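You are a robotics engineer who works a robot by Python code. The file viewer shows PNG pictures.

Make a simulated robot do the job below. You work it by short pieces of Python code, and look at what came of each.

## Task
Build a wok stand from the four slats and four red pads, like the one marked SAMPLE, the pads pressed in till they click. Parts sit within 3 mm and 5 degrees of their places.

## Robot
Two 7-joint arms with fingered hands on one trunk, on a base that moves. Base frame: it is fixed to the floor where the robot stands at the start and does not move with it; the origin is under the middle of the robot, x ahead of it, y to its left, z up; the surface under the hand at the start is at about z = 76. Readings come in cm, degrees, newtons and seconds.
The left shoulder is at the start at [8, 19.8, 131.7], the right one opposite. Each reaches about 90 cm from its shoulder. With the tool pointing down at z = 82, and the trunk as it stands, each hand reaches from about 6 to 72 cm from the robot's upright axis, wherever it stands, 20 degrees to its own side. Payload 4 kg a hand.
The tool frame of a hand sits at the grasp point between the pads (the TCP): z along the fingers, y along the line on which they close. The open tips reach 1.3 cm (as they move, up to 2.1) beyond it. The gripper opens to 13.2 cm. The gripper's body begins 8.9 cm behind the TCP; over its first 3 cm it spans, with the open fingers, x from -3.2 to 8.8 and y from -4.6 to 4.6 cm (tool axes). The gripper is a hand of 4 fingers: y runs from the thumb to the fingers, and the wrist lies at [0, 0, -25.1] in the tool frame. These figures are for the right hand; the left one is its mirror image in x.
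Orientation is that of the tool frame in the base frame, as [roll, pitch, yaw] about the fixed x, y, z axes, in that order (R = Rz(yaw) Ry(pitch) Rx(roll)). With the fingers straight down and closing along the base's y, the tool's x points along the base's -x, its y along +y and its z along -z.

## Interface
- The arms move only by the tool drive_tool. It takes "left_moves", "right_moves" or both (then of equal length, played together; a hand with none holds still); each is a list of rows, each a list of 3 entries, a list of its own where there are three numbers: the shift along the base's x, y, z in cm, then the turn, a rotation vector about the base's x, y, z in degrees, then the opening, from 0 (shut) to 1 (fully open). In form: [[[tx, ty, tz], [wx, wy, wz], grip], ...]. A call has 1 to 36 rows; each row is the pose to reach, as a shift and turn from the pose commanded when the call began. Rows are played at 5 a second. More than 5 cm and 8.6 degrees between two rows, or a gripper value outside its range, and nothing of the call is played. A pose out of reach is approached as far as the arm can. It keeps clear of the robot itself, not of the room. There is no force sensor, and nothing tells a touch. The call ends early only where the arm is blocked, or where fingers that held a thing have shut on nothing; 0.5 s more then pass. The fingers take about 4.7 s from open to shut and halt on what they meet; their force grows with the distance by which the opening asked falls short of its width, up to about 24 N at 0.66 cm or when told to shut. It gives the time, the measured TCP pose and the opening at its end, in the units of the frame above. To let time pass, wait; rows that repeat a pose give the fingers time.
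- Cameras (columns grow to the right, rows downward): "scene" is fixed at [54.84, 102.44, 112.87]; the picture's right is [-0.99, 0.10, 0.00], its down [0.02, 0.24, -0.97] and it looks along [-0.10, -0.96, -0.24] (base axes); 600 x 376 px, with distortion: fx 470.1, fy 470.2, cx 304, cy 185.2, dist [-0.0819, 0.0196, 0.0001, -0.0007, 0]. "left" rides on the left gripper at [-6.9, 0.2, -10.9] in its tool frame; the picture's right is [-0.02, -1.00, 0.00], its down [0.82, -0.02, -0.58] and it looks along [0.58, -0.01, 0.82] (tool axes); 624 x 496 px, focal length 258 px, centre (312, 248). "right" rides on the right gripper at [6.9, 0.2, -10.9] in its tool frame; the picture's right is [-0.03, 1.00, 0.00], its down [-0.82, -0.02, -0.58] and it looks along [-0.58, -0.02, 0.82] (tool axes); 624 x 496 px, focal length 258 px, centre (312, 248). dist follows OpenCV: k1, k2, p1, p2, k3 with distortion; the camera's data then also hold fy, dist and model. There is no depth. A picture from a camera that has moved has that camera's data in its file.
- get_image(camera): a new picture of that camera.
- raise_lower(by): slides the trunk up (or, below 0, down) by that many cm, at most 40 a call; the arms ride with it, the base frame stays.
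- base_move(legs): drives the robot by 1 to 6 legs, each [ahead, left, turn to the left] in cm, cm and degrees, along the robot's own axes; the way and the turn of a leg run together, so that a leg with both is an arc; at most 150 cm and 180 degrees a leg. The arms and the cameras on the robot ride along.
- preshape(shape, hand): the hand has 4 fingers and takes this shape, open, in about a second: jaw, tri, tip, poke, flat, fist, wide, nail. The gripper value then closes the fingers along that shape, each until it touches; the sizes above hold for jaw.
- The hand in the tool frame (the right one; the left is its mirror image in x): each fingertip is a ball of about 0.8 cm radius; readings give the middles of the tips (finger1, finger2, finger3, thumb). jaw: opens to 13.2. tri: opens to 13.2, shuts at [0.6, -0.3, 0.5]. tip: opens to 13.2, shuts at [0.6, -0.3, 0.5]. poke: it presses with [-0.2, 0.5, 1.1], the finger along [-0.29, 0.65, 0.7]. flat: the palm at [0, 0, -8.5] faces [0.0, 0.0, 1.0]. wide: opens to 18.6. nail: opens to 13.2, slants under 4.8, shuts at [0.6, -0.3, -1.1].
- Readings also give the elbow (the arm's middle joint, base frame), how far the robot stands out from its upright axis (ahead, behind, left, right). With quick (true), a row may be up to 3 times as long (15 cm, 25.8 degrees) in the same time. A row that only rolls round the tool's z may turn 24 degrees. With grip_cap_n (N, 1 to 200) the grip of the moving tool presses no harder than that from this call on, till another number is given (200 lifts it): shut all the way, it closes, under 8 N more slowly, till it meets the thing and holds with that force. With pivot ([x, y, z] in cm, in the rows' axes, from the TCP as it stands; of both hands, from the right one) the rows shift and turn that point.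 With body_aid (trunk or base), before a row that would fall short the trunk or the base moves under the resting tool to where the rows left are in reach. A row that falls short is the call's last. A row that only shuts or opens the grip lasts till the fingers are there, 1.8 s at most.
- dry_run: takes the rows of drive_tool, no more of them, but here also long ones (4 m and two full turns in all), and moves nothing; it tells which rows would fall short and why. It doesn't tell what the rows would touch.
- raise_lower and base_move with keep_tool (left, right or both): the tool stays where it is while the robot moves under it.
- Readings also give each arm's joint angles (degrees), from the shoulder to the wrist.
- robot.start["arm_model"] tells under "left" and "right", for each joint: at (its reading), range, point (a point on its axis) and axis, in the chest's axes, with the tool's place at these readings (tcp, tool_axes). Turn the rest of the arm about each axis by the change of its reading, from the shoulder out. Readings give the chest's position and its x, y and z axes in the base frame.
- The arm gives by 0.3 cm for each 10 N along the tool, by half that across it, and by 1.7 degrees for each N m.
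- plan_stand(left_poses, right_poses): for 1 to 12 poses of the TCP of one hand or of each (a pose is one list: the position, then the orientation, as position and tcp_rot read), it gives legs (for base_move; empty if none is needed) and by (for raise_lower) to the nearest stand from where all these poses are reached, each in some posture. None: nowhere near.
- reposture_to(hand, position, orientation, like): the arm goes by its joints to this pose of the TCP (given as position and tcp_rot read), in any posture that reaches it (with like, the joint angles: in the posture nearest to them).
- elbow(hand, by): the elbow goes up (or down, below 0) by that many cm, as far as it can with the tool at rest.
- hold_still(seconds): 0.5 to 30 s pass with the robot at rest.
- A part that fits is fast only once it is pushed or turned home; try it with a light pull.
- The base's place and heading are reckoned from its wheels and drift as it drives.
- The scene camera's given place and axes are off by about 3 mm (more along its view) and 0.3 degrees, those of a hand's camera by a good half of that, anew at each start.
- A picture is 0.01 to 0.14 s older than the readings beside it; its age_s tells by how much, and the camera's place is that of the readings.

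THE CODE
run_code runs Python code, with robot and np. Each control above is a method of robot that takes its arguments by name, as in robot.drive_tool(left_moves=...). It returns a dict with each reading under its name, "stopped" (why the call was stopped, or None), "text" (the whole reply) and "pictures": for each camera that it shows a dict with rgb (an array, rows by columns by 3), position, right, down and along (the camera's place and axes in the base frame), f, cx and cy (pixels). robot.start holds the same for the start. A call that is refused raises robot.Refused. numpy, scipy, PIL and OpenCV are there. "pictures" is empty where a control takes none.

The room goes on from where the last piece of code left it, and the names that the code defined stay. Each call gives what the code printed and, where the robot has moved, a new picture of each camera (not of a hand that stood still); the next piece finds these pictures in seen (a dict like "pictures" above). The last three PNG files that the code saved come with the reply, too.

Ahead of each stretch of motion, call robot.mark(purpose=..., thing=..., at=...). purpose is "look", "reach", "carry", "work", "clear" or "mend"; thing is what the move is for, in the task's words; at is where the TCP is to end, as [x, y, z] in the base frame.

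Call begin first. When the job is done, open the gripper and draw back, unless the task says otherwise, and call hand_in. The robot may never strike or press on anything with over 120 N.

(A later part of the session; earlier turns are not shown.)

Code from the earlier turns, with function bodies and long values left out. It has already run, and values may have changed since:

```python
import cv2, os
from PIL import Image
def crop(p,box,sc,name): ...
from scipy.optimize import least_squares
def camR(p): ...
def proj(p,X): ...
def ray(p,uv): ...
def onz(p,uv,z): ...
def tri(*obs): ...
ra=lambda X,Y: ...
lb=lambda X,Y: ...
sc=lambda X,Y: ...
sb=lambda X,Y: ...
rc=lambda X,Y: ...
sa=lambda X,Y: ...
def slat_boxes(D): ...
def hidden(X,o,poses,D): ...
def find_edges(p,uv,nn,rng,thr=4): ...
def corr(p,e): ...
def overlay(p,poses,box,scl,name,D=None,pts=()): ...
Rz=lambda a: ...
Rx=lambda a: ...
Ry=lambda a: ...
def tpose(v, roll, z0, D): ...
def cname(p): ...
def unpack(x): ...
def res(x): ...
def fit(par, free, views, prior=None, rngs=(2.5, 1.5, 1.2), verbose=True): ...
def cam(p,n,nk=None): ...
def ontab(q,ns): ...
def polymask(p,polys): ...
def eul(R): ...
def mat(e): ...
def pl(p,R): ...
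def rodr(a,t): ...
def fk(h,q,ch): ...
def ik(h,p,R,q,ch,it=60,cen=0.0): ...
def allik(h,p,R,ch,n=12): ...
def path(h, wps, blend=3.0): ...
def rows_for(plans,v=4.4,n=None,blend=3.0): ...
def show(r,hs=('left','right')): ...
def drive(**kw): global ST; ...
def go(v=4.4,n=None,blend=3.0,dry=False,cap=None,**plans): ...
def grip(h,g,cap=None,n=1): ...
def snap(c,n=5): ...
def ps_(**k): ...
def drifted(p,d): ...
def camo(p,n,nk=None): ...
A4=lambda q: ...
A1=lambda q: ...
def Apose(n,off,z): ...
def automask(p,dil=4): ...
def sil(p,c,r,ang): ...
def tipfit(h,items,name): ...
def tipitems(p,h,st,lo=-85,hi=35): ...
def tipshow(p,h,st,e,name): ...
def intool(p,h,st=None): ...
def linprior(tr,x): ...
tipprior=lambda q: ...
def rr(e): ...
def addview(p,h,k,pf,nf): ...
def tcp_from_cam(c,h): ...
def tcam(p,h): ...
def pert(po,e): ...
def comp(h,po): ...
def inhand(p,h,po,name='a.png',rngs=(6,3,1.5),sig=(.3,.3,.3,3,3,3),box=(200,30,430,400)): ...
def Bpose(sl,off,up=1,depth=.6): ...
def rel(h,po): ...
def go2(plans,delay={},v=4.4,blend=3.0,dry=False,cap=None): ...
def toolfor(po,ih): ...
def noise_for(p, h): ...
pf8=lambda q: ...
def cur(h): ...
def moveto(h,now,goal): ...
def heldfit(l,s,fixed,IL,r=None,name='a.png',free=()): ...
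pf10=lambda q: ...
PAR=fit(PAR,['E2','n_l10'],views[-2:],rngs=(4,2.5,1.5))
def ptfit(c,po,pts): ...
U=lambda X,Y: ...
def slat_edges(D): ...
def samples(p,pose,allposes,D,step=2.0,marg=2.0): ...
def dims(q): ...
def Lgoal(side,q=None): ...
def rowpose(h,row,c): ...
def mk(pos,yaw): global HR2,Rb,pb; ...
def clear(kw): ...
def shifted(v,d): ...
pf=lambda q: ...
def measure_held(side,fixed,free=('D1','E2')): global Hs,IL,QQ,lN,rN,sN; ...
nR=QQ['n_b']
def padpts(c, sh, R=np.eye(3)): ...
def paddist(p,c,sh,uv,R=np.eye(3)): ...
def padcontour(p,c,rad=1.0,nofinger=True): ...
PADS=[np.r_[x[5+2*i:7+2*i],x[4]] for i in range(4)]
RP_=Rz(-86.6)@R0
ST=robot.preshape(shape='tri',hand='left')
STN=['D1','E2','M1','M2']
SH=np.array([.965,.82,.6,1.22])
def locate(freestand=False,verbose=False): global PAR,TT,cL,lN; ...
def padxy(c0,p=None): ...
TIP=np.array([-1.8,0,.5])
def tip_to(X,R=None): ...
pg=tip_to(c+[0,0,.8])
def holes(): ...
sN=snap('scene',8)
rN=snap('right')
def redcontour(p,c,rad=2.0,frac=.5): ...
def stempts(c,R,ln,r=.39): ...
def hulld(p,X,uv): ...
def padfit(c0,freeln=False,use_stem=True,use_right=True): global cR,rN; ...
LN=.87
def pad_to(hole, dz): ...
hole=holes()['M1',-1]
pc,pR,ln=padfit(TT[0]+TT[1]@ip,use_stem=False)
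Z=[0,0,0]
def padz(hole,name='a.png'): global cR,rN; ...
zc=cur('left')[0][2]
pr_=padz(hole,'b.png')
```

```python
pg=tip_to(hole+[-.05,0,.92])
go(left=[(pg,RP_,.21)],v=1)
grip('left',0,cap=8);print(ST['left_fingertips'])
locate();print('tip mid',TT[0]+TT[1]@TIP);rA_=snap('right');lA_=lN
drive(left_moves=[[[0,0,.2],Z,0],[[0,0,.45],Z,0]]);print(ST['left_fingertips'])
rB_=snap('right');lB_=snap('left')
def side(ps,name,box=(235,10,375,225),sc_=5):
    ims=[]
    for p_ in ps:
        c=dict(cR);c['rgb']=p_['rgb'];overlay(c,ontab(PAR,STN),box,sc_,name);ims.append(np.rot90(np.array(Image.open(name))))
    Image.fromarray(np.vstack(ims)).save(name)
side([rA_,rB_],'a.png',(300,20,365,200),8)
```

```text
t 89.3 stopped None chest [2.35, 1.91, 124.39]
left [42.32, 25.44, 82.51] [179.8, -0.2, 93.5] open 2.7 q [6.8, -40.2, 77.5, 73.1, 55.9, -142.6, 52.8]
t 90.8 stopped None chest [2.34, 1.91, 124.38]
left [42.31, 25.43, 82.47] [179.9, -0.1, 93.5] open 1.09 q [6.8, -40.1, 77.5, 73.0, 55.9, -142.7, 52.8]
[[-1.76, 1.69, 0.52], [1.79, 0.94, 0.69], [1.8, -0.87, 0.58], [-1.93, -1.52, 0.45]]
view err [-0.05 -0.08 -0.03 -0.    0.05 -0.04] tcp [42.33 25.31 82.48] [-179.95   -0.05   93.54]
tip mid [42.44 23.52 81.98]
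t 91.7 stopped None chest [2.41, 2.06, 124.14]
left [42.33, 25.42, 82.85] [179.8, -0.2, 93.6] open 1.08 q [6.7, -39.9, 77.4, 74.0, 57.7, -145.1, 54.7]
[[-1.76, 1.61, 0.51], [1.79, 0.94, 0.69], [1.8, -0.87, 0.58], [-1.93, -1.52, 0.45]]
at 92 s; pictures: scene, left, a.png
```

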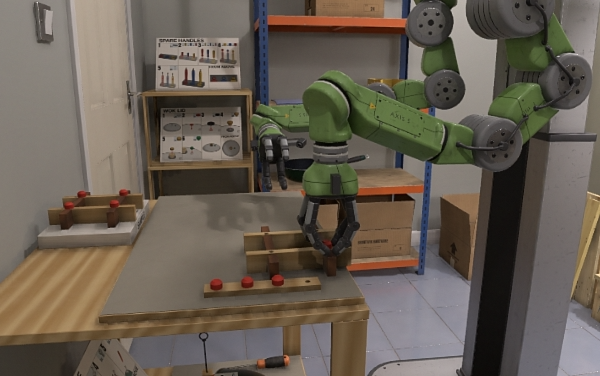

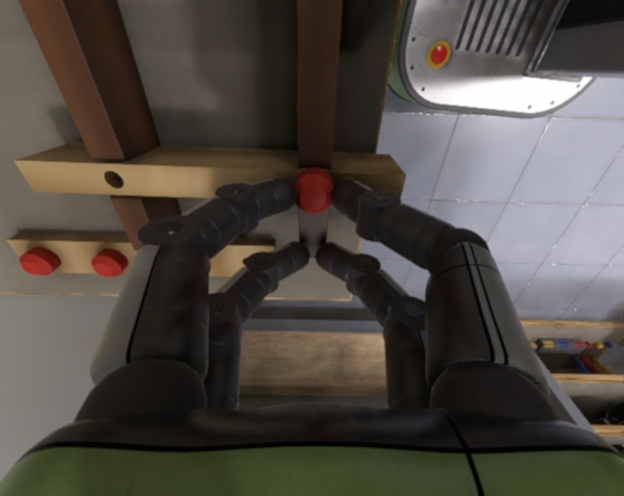

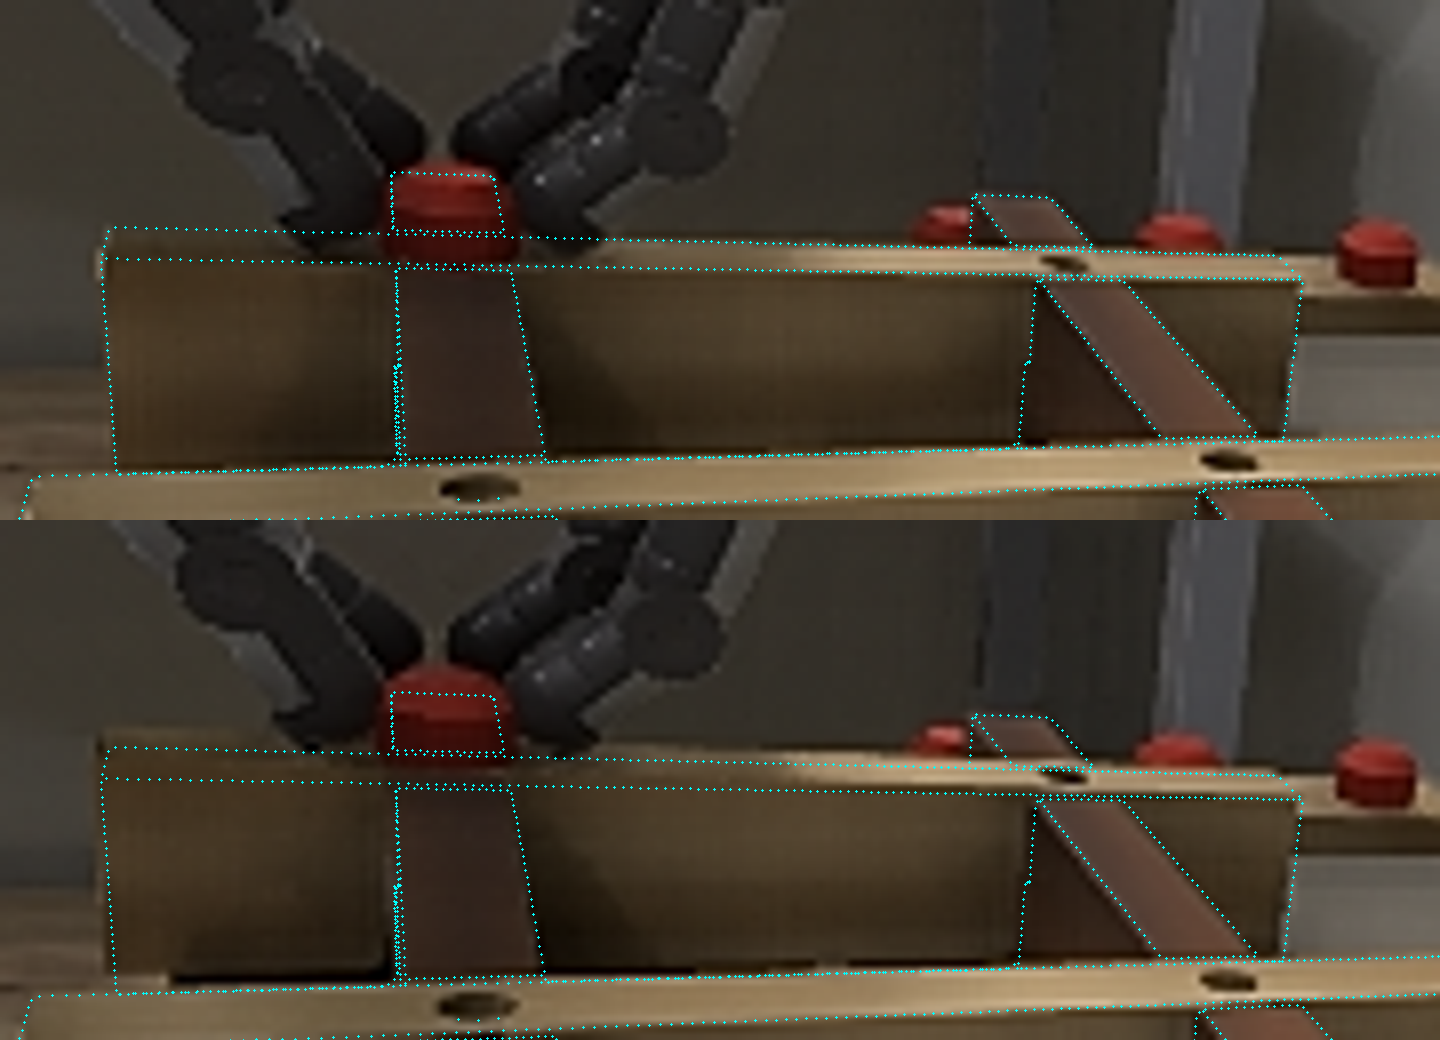

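```python
drive(left_moves=[[[0,0,-.25],Z,0],[[0,0,-.47],Z,0]])
robot.mark(purpose='clear',thing='first red pad',at=(cur('left')[0]+[0,0,2.5]).tolist())
grip('left',.22)
def restand(extra=()):
    global PAR,nR,cR,cL,TT,lN,rN,sN
    lN=automask(snap('left'));sN=automask(snap('scene'),1);rN=automask(snap('right'),2)
    for p_ in(lN,sN,rN):
        im=p_['rgb'].astype(float);p_['mask']|=cv2.dilate(((im[...,0]>2.6*im[...,1])&(im[...,0]>45)).astype(np.uint8),np.ones((5,5),np.uint8))>0
    pf=lambda q:ontab(q,STN);vs=[(cam(lN,'left','n_a'),pf,.5,4),(camo(sN,'scene'),pf,.3,4),(cam(rN,'right','n_b'),pf,.4,4)]
    q=fit(dict(PAR,n_a=np.zeros(6),n_b=nR),['n_a','n_b'],vs,rngs=(5,3),verbose=False)
    q=fit(q,['n_a','n_b']+STN,vs,rngs=(2.5,1.5),prior=lambda q:np.concatenate([(q[k]-PAR[k])/[.08,.08,.3] for k in STN]),verbose=False)
    print('stand shift',[(q[k]-PAR[k]).round(2).tolist() for k in STN])
    for k in STN:PAR[k]=q[k]
    nR=q['n_b'];cR=vs[2][0](q);cL=vs[0][0](q);TT=tcp_from_cam(cL,'left')
def reach_pad(i,label):
    pl_,Rl=cur('left');pg=PADS[i]+[0,0,.85]-RP_@TIP+[0,.1,0]
    robot.mark(purpose='reach',thing=label+' red pad',at=pg.tolist())
    go(left=[(np.r_[pl_[:2],85],RP_,.23),(np.r_[pg[:2],85],RP_,.23),(pg+[0,0,1.8],RP_,.23)],v=3.2,blend=2);assert not ST['stopped']
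    restand();c=padxy(PADS[i]);PADS[i]=c;print('tip mid',TT[0]+TT[1]@TIP);return c
c=reach_pad(1,'second');padz(holes()['M1',-1])
```

```text
t 92.3 stopped None chest [2.36, 2.04, 124.18]
left [42.23, 25.65, 82.46] [179.8, -0.2, 93.4] open 1.08 q [6.8, -39.4, 76.5, 74.1, 57.1, -144.2, 53.9]
t 93.8 stopped None chest [2.38, 2.04, 124.17]
left [42.25, 25.41, 82.34] [179.9, -0.1, 93.5] open 3.22 q [6.8, -39.4, 76.4, 74.0, 57.1, -144.2, 53.9]
t 94.4 stopped stopped in row 1 (left hand): the held thing left the tool; the commanded pose is now the measured one chest [2.37, 2.04, 124.17]
left [42.14, 25.35, 83.33] [179.8, -0.2, 93.5] open 2.84 q [6.6, -40.5, 79.0, 73.4, 58.3, -145.8, 55.4]

Traceback (most recent call last):
  File "code58", line 21, in <module>
    c=reach_pad(1,'second');padz(holes()['M1',-1])
  File "code58", line 19, in reach_pad
    go(left=[(np.r_[pl_[:2],85],RP_,.23),(np.r_[pg[:2],85],RP_,.23),(pg+[0,0,1.8],RP_,.23)],v=3.2,blend=2);assert not ST['stopped']
                                                                                                                  ^^^^^^^^^^^^^^^^^
AssertionError
at 94 s; pictures: scene, left
```

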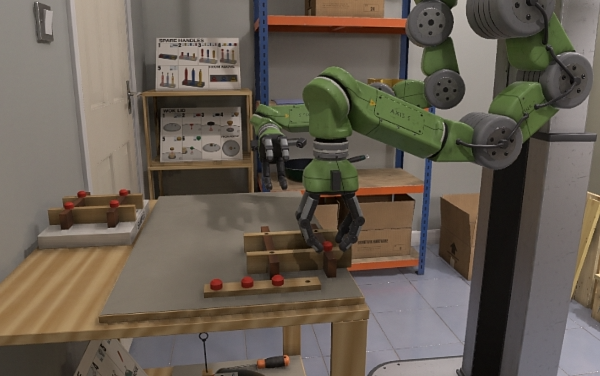

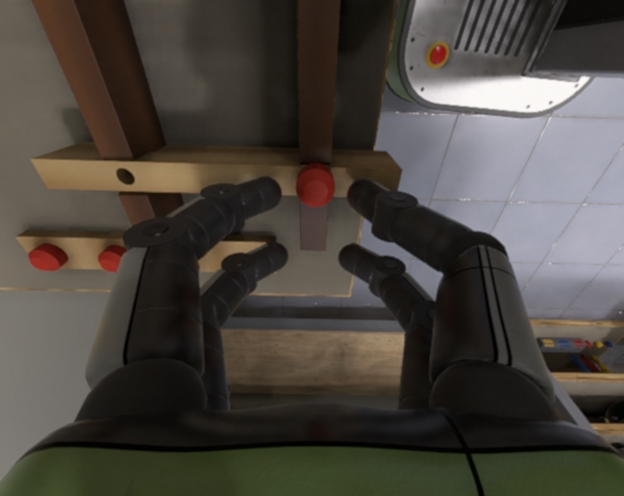

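```python
c=reach_pad(1,'second');padz(holes()['M1',-1])
```

```text
t 96.5 stopped None chest [2.36, 1.98, 123.76]
left [51.74, 33.2, 81.33] [179.9, -0.2, 93.5] open 2.94 q [15.7, -11.1, 67.1, 51.6, 51.8, -137.0, 39.7]
stand shift [[-0.12, -0.04, 0.52], [-0.14, -0.05, 0.55], [-0.21, -0.04, 0.15], [-0.01, -0.0, -0.1]]
pad [51.61 31.46 78.48] 32 0.38
tip mid [51.81 31.51 80.92]
pad dx, proud, bias [-0.    0.1   0.09]
at 97 s; pictures: scene, left, a.png
```

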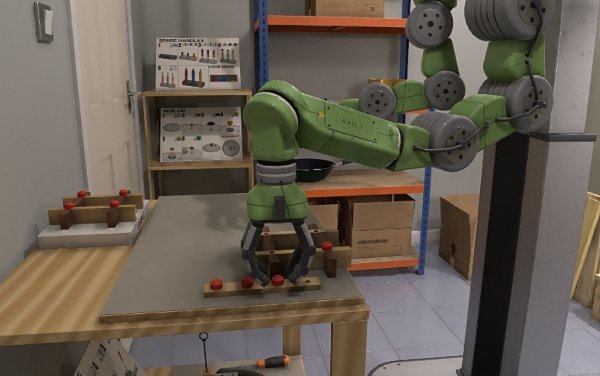

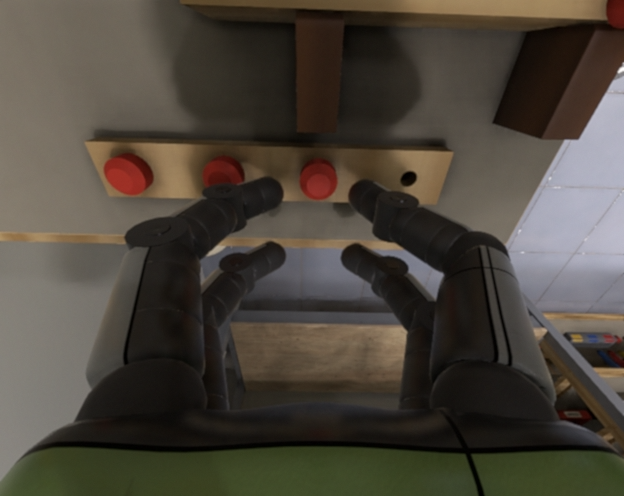

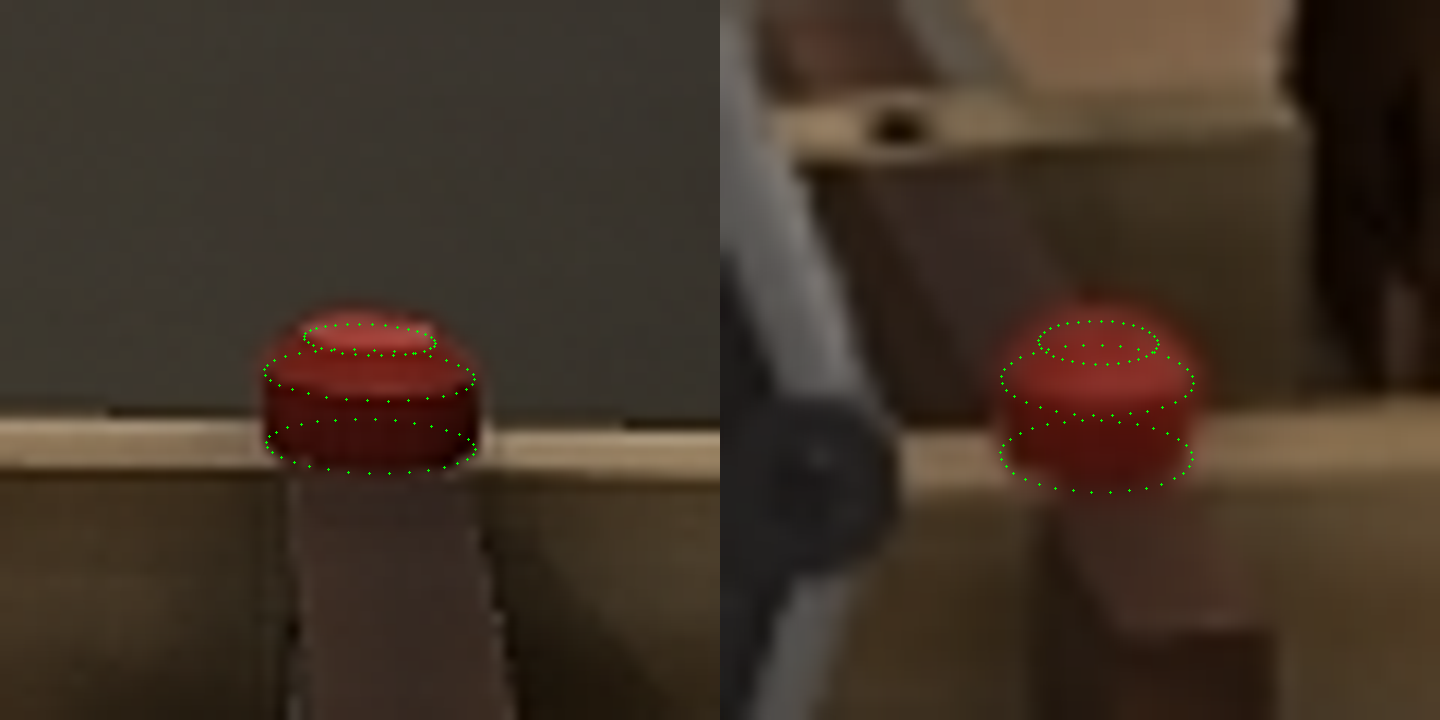

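```python
def pick_pad(c):
    pg=tip_to(c+[0,0,.84]);go(left=[(pg,RP_,.2)],v=1);assert not ST['stopped']
    locate();c=padxy(c);e=c+[0,0,.86]-(TT[0]+TT[1]@TIP);print('rest',e);assert np.abs(e).max()<.35
    if np.abs(e).max()>.09: drive(left_moves=[[e.round(3).tolist(),Z,.2],[e.round(3).tolist(),Z,0]],grip_cap_n=8)
    else: grip('left',0,cap=8)
    f=np.array(ST['left_fingertips']);print(f.tolist());assert f[0,1]-f[3,1]>2.8
def carry_pad(key,label):
    global hole,pc,pR
    hole=holes()[key];pl_,Rl=cur('left');pg=hole+[0,0,LN+.45]-RP_@[-1.77,-.03,1.4]+[0,.07,-.08]
    robot.mark(purpose='carry',thing=label+' red pad',at=pg.tolist())
    go(left=[(np.r_[pl_[:2],85.2],Rl,0),(np.r_[pg[:2],85.2],RP_,0),(pg,RP_,0)],v=2.2,blend=1.6);print(ST['left_fingertips']);assert not ST['stopped']
    restand();hole=holes()[key];pc,pR,_=padfit(TT[0]+TT[1]@[-1.77,-.03,1.4]);print('to go',pad_to(hole,0))
pick_pad(c);carry_pad(('M1',1),'second')
```

```text
t 97.8 stopped None chest [2.34, 1.97, 123.76]
left [51.44, 33.17, 79.89] [179.9, -0.2, 93.5] open 2.67 q [15.6, -11.7, 65.0, 52.8, 49.9, -134.4, 37.9]
view err [ 0.08 -0.1  -0.09  0.    0.09 -0.08] tcp [51.39 33.   79.99] [-179.86   -0.04   93.71]
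pad [51.62 31.26 78.48] 32 0.44
rest [ 0.12  0.06 -0.15]
t 99.6 stopped None chest [2.34, 1.96, 123.76]
left [51.46, 33.2, 79.83] [179.7, 0.2, 93.0] open 1.12 q [15.7, -11.5, 64.6, 52.8, 49.7, -133.9, 37.1]
[[-1.88, 1.54, 0.47], [1.75, 0.55, 0.36], [1.81, -0.72, 0.43], [-1.83, -1.68, 0.55]]
t 101.9 stopped None chest [2.35, 1.96, 123.76]
left [52.23, 25.98, 83.46] [179.9, -0.3, 93.3] open 1.11 q [5.7, -15.5, 76.0, 48.0, 52.9, -138.8, 51.0]
[[-1.82, 1.53, 0.54], [1.81, 0.49, 0.47], [1.77, -0.67, 0.5], [-1.81, -1.66, 0.53]]
stand shift [[0.0, 0.03, -0.01], [0.02, 0.01, 0.12], [0.0, 0.01, -0.28], [0.01, 0.02, -0.11]]
pad [52.29 24.02 82.21] tilt [0.86 0.33] stem 0.87 bias [0.89 0.04] n top 22 res 0.63 sd [0.01 0.02 0.02 0.78 0.67]
in tool [-1.72 -0.06  1.34]
to go [-0.01  0.   -1.21]
at 102 s; pictures: scene, left, a.png
```

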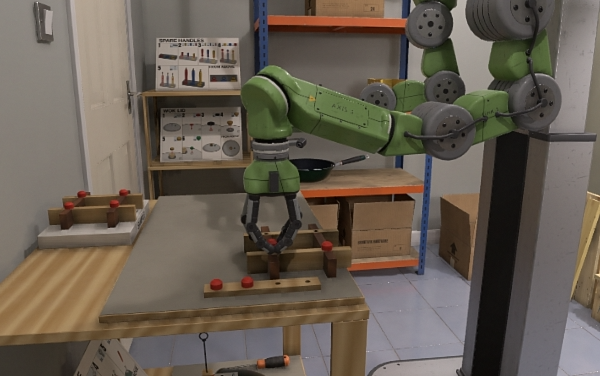

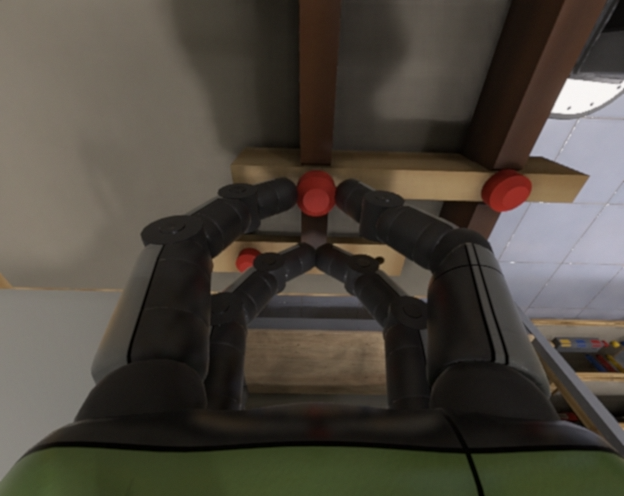

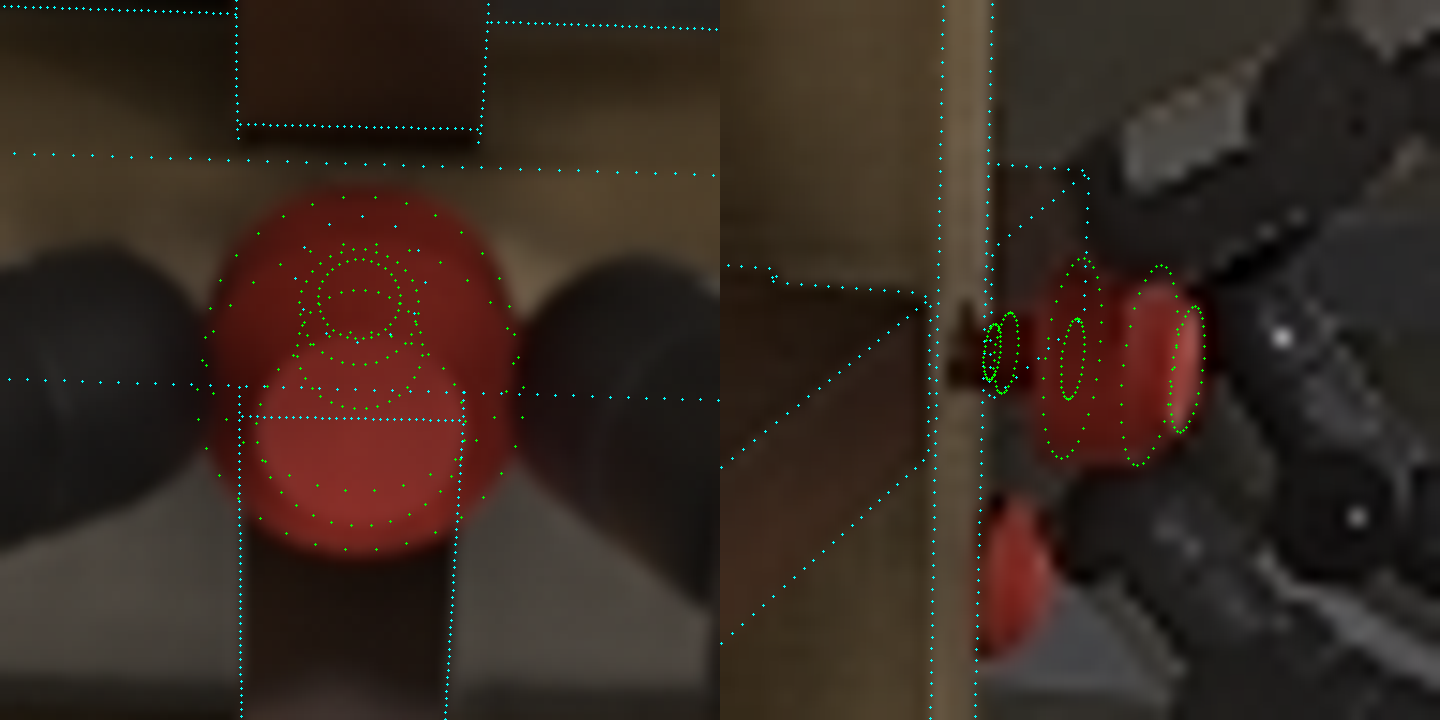

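```python
def insert_pad(label):
    global pc,pR
    pl_,Rl=cur('left');d=pad_to(hole,.1)
    robot.mark(purpose='work',thing=label+' red pad, into its hole',at=(pl_+d).tolist())
    go(left=[(pl_+[d[0],d[1],-.15],Rl,0),(pl_+d,Rl,0)],v=.45,blend=.1);assert not ST['stopped']
    ip=TT[1].T@(pc-TT[0]);locate();pc,pR,_=padfit(TT[0]+TT[1]@ip,use_stem=False);e=pad_to(hole,0);print('to go',e)
    assert e[2]>-.4 and pR[2,2]>.99
def press_pad(label):
    robot.mark(purpose='work',thing=label+' red pad, press till it clicks',at=(hole+[0,1.8,2.6]).tolist())
    grip('left',.21,cap=200)
    e=np.r_[hole[:2]+[.05,0],83.62]-(TT[0]+TT[1]@TIP)
    drive(left_moves=[[(e*f).round(3).tolist(),Z,g] for f,g in((.45,.21),(.9,.18),(1,.1),(1,0))]);assert not ST['stopped']
    locate();e=np.r_[hole[:2]+[.02,0],82.15]-(TT[0]+TT[1]@TIP);print(e);assert np.abs(e[:2]).max()<.3 and -1.8<e[2]<-1.1
    zc=cur('left')[0][2]
    drive(left_moves=[[[round(e[0],3),round(e[1],3),round(e[2]*f,3)],Z,0] for f in(.25,.5,.75,1)]);print('moved',cur('left')[0][2]-zc,'of',e[2]);padz(hole,'b.png');assert not ST['stopped']
def pull_pad(label):
    global rA_,rB_
    robot.mark(purpose='work',thing=label+' red pad, light pull to check it',at=(hole+[0,1.8,1.7]).tolist())
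    drive(left_moves=[[[0,0,.65],Z,0],[[0,0,1.3],Z,0],[[0,0,1.3],Z,.21]]);assert not ST['stopped']
    locate();c=padxy(hole+[0,0,.05]);padz(hole,'b.png')
    go(left=[(tip_to(np.r_[c[:2],hole[2]+.9]),RP_,.21)],v=1);assert not ST['stopped']
    grip('left',0,cap=8);print(ST['left_fingertips']);rA_=snap('right')
    drive(left_moves=[[[0,0,.2],Z,0],[[0,0,.4],Z,0]]);rB_=snap('right')
    side([rA_,rB_],'c.png',(300,20,365,200) if hole[1]>19 else (255,15,335,215),7)
insert_pad('second');press_pad('second');pull_pad('second')
```

```text
t 103.4 stopped None chest [2.31, 1.93, 123.76]
left [52.21, 25.93, 82.42] [179.8, -0.2, 93.3] open 1.1 q [5.8, -15.5, 74.2, 48.9, 51.6, -136.8, 49.5]
view err [ 0.01 -0.1  -0.06  0.06  0.   -0.03] tcp [52.18 25.73 82.54] [179.91   0.03  93.63]
pad [52.23 24.01 81.21] tilt [-0.14  1.5 ] stem 0.87 bias [0.53 0.14] n top 22 res 0.49 sd [0.01 0.01 0.02 0.66 0.63]
in tool [-1.72 -0.06  1.34]
to go [ 0.06  0.02 -0.21]
t 104.9 stopped None chest [2.32, 1.94, 123.75]
left [52.05, 25.84, 82.27] [-180.0, -0.2, 93.3] open 2.62 q [5.8, -15.5, 74.1, 48.7, 51.5, -136.7, 49.4]
t 107.0 stopped None chest [2.35, 1.95, 123.76]
left [52.3, 25.91, 83.86] [179.9, -0.2, 93.3] open 0.01 q [5.7, -15.8, 77.3, 47.3, 53.4, -139.5, 51.4]
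view err [-0.04 -0.12 -0.16  0.13 -0.13  0.15] tcp [52.28 25.75 84.04] [179.98   0.03  93.43]
[-0.09  0.08 -1.39]
t 108.1 stopped None chest [2.04, 1.89, 123.77]
left [52.33, 25.9, 83.62] [179.3, 0.4, 93.4] open 0.01 q [6.3, -15.3, 76.0, 47.8, 52.9, -137.9, 49.7]
moved -0.2727682050316389 of -1.3947418896997164
pad dx, proud, bias [-0.04 -0.01 -0.06]
t 109.4 stopped None chest [2.34, 1.95, 123.72]
left [52.21, 26.02, 83.79] [180.0, 0.0, 93.6] open 2.85 q [6.0, -15.9, 77.3, 47.2, 53.1, -139.0, 50.8]
view err [-0.05 -0.05 -0.13  0.1  -0.17  0.23] tcp [52.27 25.9  83.88] [-179.92   -0.09   93.39]
pad [52.27 24.07 81.05] 32 0.52
pad dx, proud, bias [-0.04  0.1   0.2 ]
t 110.7 stopped None chest [2.31, 1.94, 123.72]
left [51.95, 26.06, 82.49] [180.0, 0.0, 93.6] open 2.85 q [6.0, -16.1, 75.0, 48.3, 51.3, -136.4, 49.0]
t 113.0 stopped None chest [2.31, 1.95, 123.72]
left [51.95, 26.08, 82.51] [180.0, 0.0, 93.6] open 1.02 q [6.0, -16.1, 75.0, 48.3, 51.3, -136.5, 48.9]
[[-1.77, 1.66, 0.48], [1.87, 0.6, 0.52], [1.84, -0.59, 0.51], [-1.86, -1.48, 0.5]]
t 113.7 stopped None chest [2.32, 1.95, 123.72]
left [51.95, 26.2, 82.81] [180.0, 0.0, 93.6] open 1.06 q [6.0, -16.3, 75.7, 48.2, 51.6, -137.0, 49.3]
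at 114 s; pictures: scene, left, a.png, b.png, c.png
```

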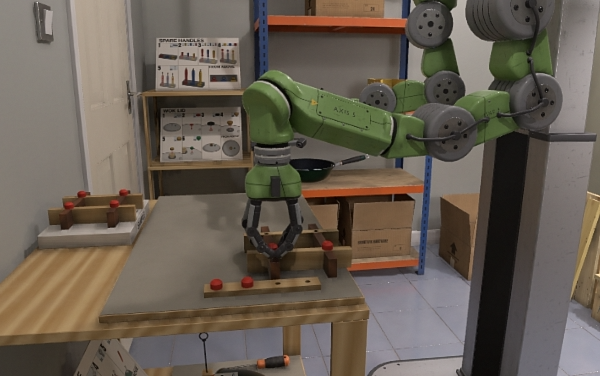

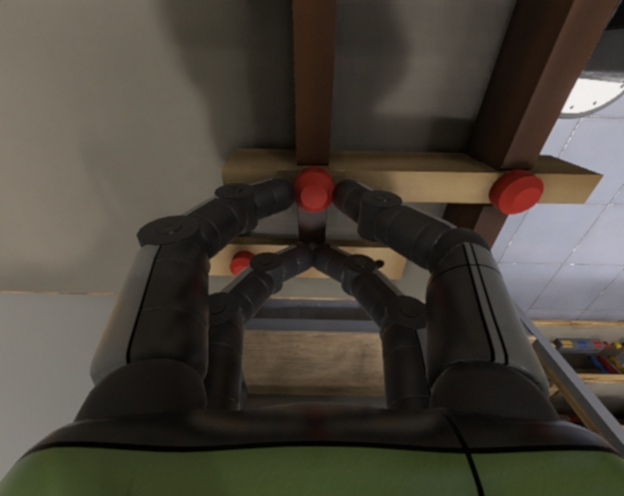

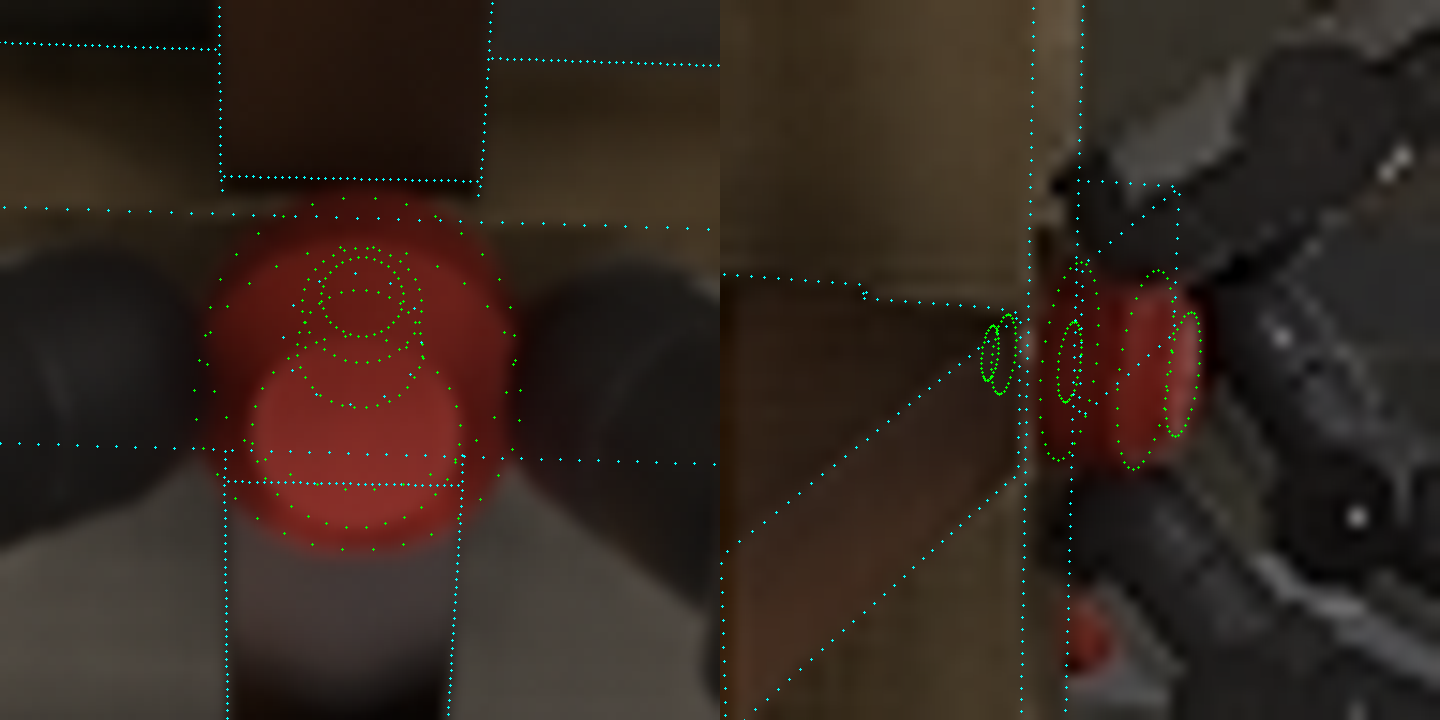

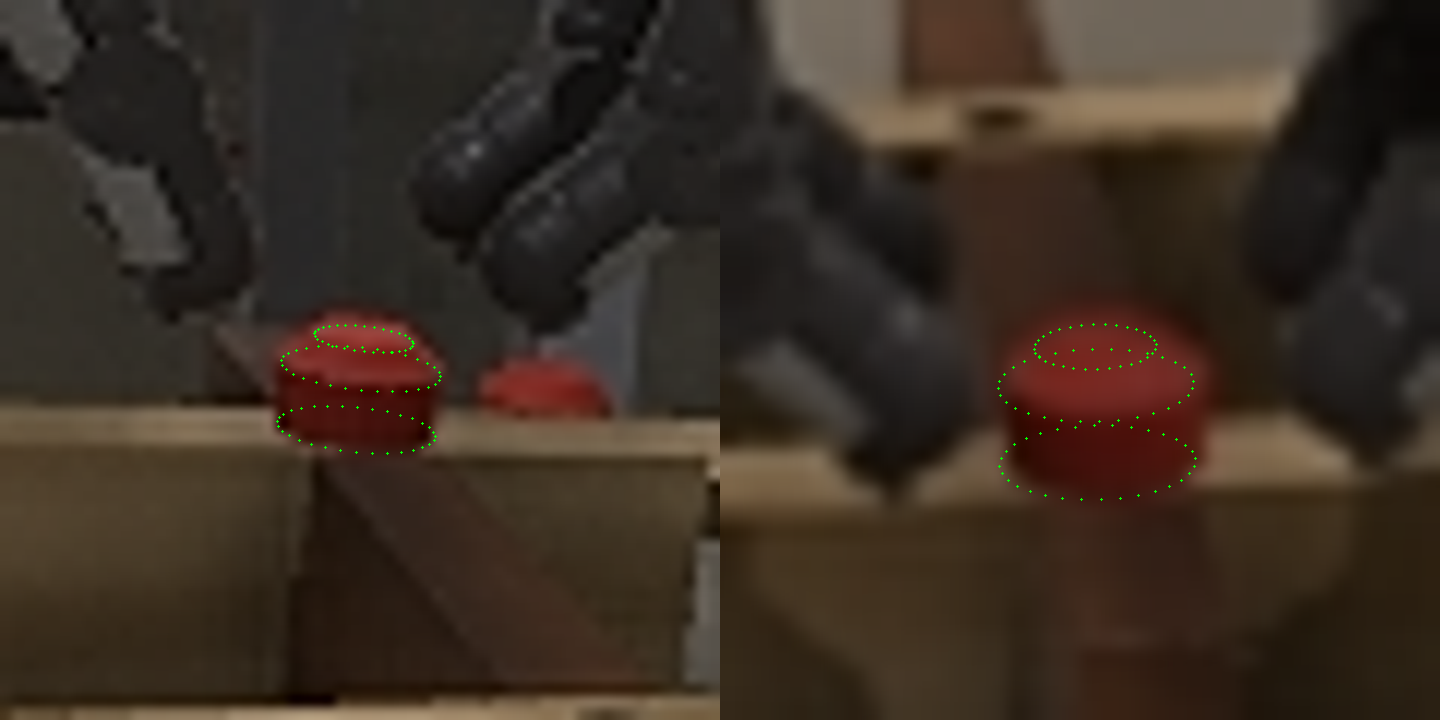

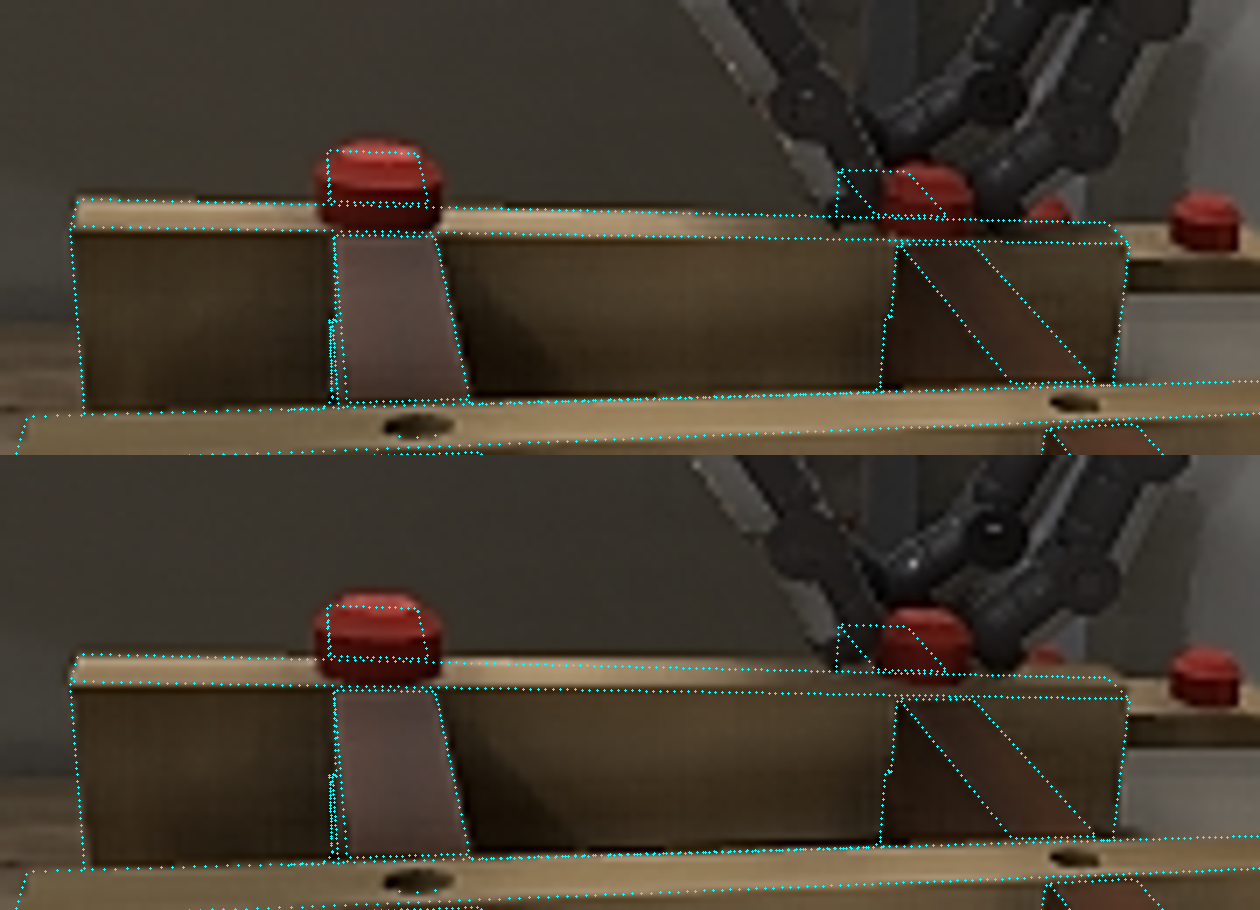

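```python
def let_go(label):
    drive(left_moves=[[[0,0,-.22],Z,0],[[0,0,-.42],Z,0]])
    robot.mark(purpose='clear',thing=label+' red pad',at=(cur('left')[0]+[0,0,2.5]).tolist())
    grip('left',.23,cap=200)
let_go('second');c=reach_pad(2,'third');c=np.r_[c[0],(c[1]+31.58)/2,c[2]];pick_pad(c)
def carry_pad(key,label,via=None):
    global hole,pc,pR
    hole=holes()[key];pl_,Rl=cur('left');pg=hole+[0,0,LN+.5]-RP_@[-1.73,-.05,1.37]+[0,.07,-.08]
    robot.mark(purpose='carry',thing=label+' red pad',at=pg.tolist())
    go(left=[(np.r_[pl_[:2],85.8],Rl,0),(np.r_[pg[:2],85.4],RP_,0),(pg,RP_,0)],v=2.8,blend=1.8);print(ST['left_fingertips']);assert not ST['stopped']
    restand();hole=holes()[key];pc,pR,_=padfit(TT[0]+TT[1]@[-1.73,-.05,1.37]);print('to go',pad_to(hole,0))
carry_pad(('M2',-1),'third')
```

```text
t 114.4 stopped None chest [2.29, 1.94, 123.73]
left [52.06, 26.13, 82.4] [180.0, 0.0, 93.6] open 1.11 q [6.0, -15.9, 75.0, 48.2, 51.2, -136.3, 48.8]
t 115.9 stopped None chest [2.3, 2.0, 123.8]
left [52.07, 26.11, 82.43] [179.9, 0.0, 93.6] open 3.55 q [6.1, -16.0, 75.0, 48.3, 51.2, -136.2, 48.8]
t 117.7 stopped None chest [2.48, 2.09, 123.79]
left [56.35, 33.61, 81.62] [-180.0, -0.1, 93.1] open 2.94 q [14.4, 1.4, 62.8, 39.9, 47.6, -130.9, 36.3]
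stand shift [[-0.04, 0.08, 0.33], [-0.05, 0.06, 0.34], [-0.05, -0.04, 0.13], [-0.01, 0.03, -0.05]]
pad [56.58 31.66 78.48] 32 0.24
tip mid [56.6  31.66 81.11]
t 118.7 stopped None chest [2.49, 2.1, 123.79]
left [56.44, 33.5, 79.8] [179.9, -0.2, 93.1] open 2.68 q [14.3, 1.3, 60.3, 40.7, 45.5, -127.7, 34.3]
view err [ 0.13 -0.02 -0.04 -0.01  0.06 -0.08] tcp [56.41 33.44 79.85] [-179.98   -0.01   93.17]
pad [56.57 31.66 78.48] 32 0.26
rest [ 0.06  0.01 -0.01]
t 120.4 stopped None chest [2.48, 2.08, 123.79]
left [56.41, 33.45, 79.81] [179.7, 0.1, 93.5] open 0.91 q [14.4, 1.0, 60.5, 40.9, 45.6, -127.6, 34.5]
[[-1.76, 1.6, 0.49], [1.74, 0.55, 0.46], [1.85, -0.66, 0.45], [-1.81, -1.47, 0.51]]
t 123.5 stopped None chest [2.37, 1.93, 123.8]
left [42.9, 15.27, 83.77] [179.9, -0.1, 93.2] open 0.95 q [-11.1, -45.8, 93.9, 59.0, 50.9, -135.9, 65.5]
[[-1.76, 1.6, 0.49], [1.82, 0.67, 0.43], [1.85, -0.66, 0.45], [-1.81, -1.47, 0.51]]
stand shift [[-0.0, -0.05, -0.0], [-0.01, 0.02, 0.0], [0.01, 0.04, -0.13], [-0.0, 0.01, 0.12]]
pad [43.09 13.66 82.43] tilt [0.55 1.03] stem 0.88 bias [0.86 0.08] n top 22 res 0.85 sd [0.01 0.01 0.02 0.73 0.53]
in tool [-1.55  0.04  1.45]
to go [-0.04 -0.09 -1.43]
at 123 s; pictures: scene, left, a.png
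```

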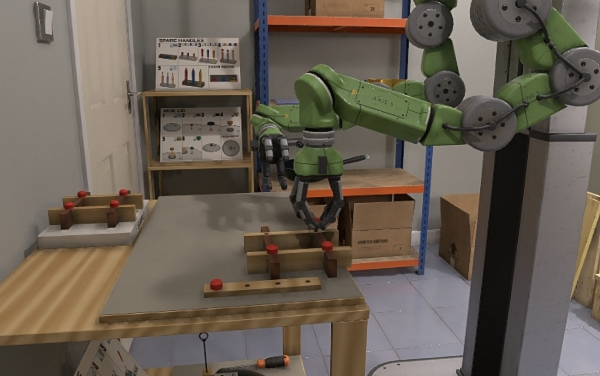

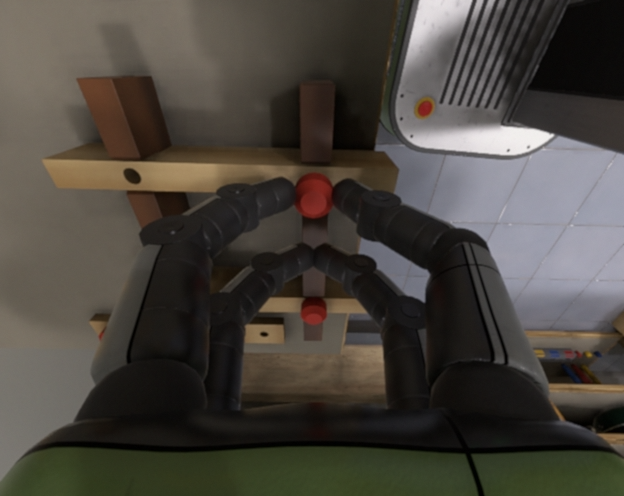

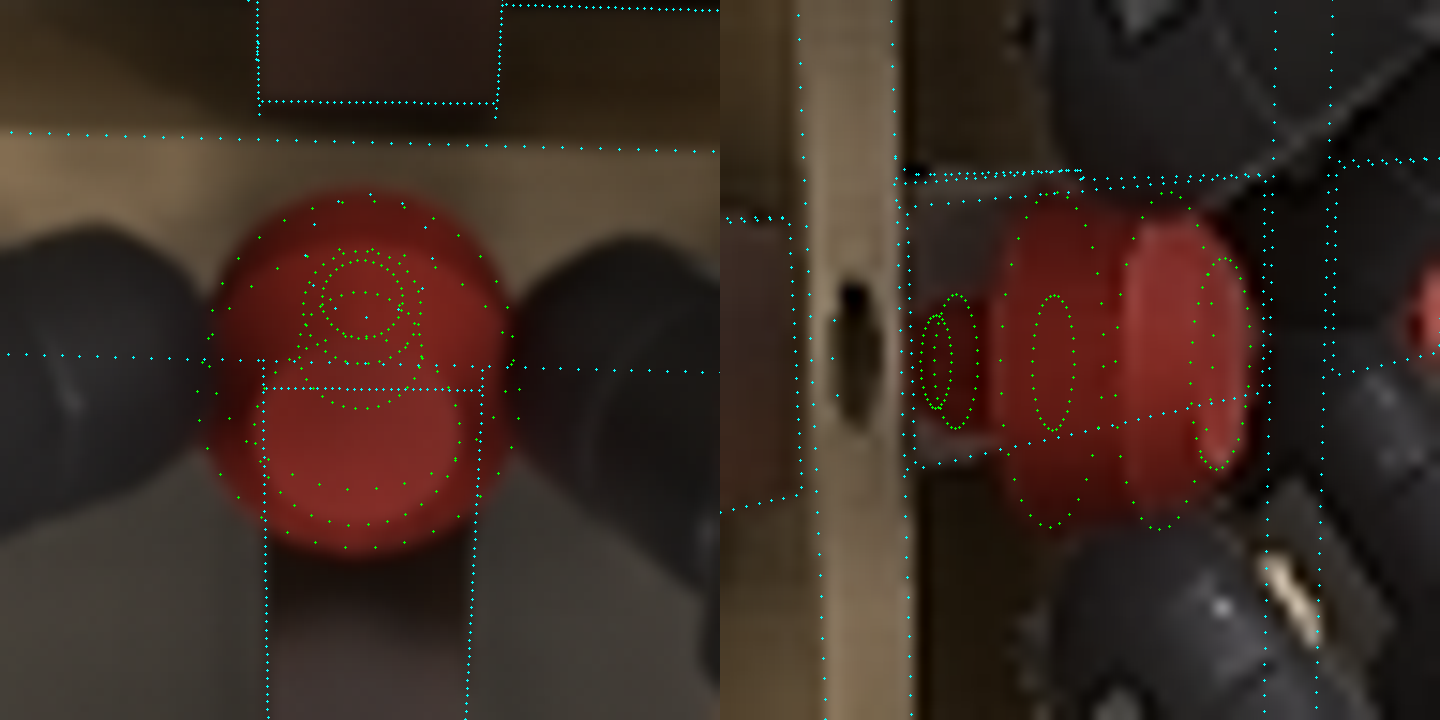

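```python
insert_pad('third');press_pad('third');pull_pad('third')
```

```text
t 125.7 stopped None chest [2.29, 1.99, 123.48]
left [42.89, 15.12, 82.41] [179.7, 0.1, 93.5] open 0.95 q [-11.3, -42.8, 87.0, 63.8, 52.1, -137.4, 66.9]
view err [ 0.01  0.03 -0.12  0.17 -0.06  0.04] tcp [42.84 15.05 82.5 ] [179.77   0.26  93.4 ]
pad [42.99 13.61 81.21] tilt [0.7  1.28] stem 0.87 bias [ 0.45 -0.08] n top 22 res 0.74 sd [0.01 0.01 0.01 0.73 0.74]
in tool [-1.44  0.06  1.29]
to go [ 0.06 -0.04 -0.21]
t 127.8 stopped None chest [2.26, 1.99, 123.49]
left [42.79, 15.25, 82.58] [179.7, 0.1, 93.5] open 2.52 q [-11.2, -42.8, 87.1, 63.7, 52.2, -137.6, 66.9]
t 129.6 stopped None chest [2.31, 2.0, 123.48]
left [42.92, 15.58, 84.02] [-180.0, 0.0, 93.4] open 0.0 q [-10.7, -43.5, 90.5, 62.2, 54.3, -140.4, 68.4]
view err [-0.15  0.05 -0.11  0.08 -0.08  0.09] tcp [43.16 15.4  84.05] [-179.87    0.22   93.37]
[-0.21 -0.03 -1.4 ]
t 131.4 stopped None chest [2.08, 2.0, 123.59]
left [42.71, 15.39, 83.55] [179.7, 0.7, 93.2] open 0.0 q [-10.5, -43.5, 89.3, 63.1, 53.7, -138.9, 67.1]
moved -0.3097672258366657 of -1.4030152963718052
pad dx, proud, bias [-0.07 -0.06 -0.21]
t 132.8 stopped None chest [2.27, 1.86, 123.42]
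left [42.77, 15.35, 84.03] [180.0, -0.1, 93.2] open 2.54 q [-10.9, -44.2, 90.9, 62.4, 54.0, -140.1, 68.3]
view err [-0.17 -0.05 -0.15  0.06 -0.08  0.01] tcp [42.97 15.32 84.  ] [-179.91    0.16   93.36]
pad [43.   13.6  81.05] 32 0.43
pad dx, proud, bias [-0.05  0.08  0.37]
t 133.8 stopped None chest [2.22, 1.87, 123.43]
left [42.64, 15.47, 82.5] [179.9, 0.0, 93.2] open 2.62 q [-10.7, -43.4, 87.8, 63.2, 52.0, -137.2, 66.1]
t 135.3 stopped None chest [2.23, 1.97, 123.51]
left [42.62, 15.47, 82.46] [180.0, 0.0, 93.2] open 1.02 q [-10.7, -43.4, 87.8, 63.1, 52.0, -137.2, 66.1]
[[-1.83, 1.6, 0.52], [1.84, 1.02, 0.67], [1.84, -0.88, 0.62], [-1.86, -1.52, 0.47]]
t 136.2 stopped None chest [2.28, 1.98, 123.5]
left [42.67, 15.6, 82.69] [179.9, 0.1, 93.5] open 1.06 q [-10.7, -43.9, 88.6, 63.1, 52.4, -137.7, 66.4]
at 136 s; pictures: scene, left, a.png, b.png, c.png
```

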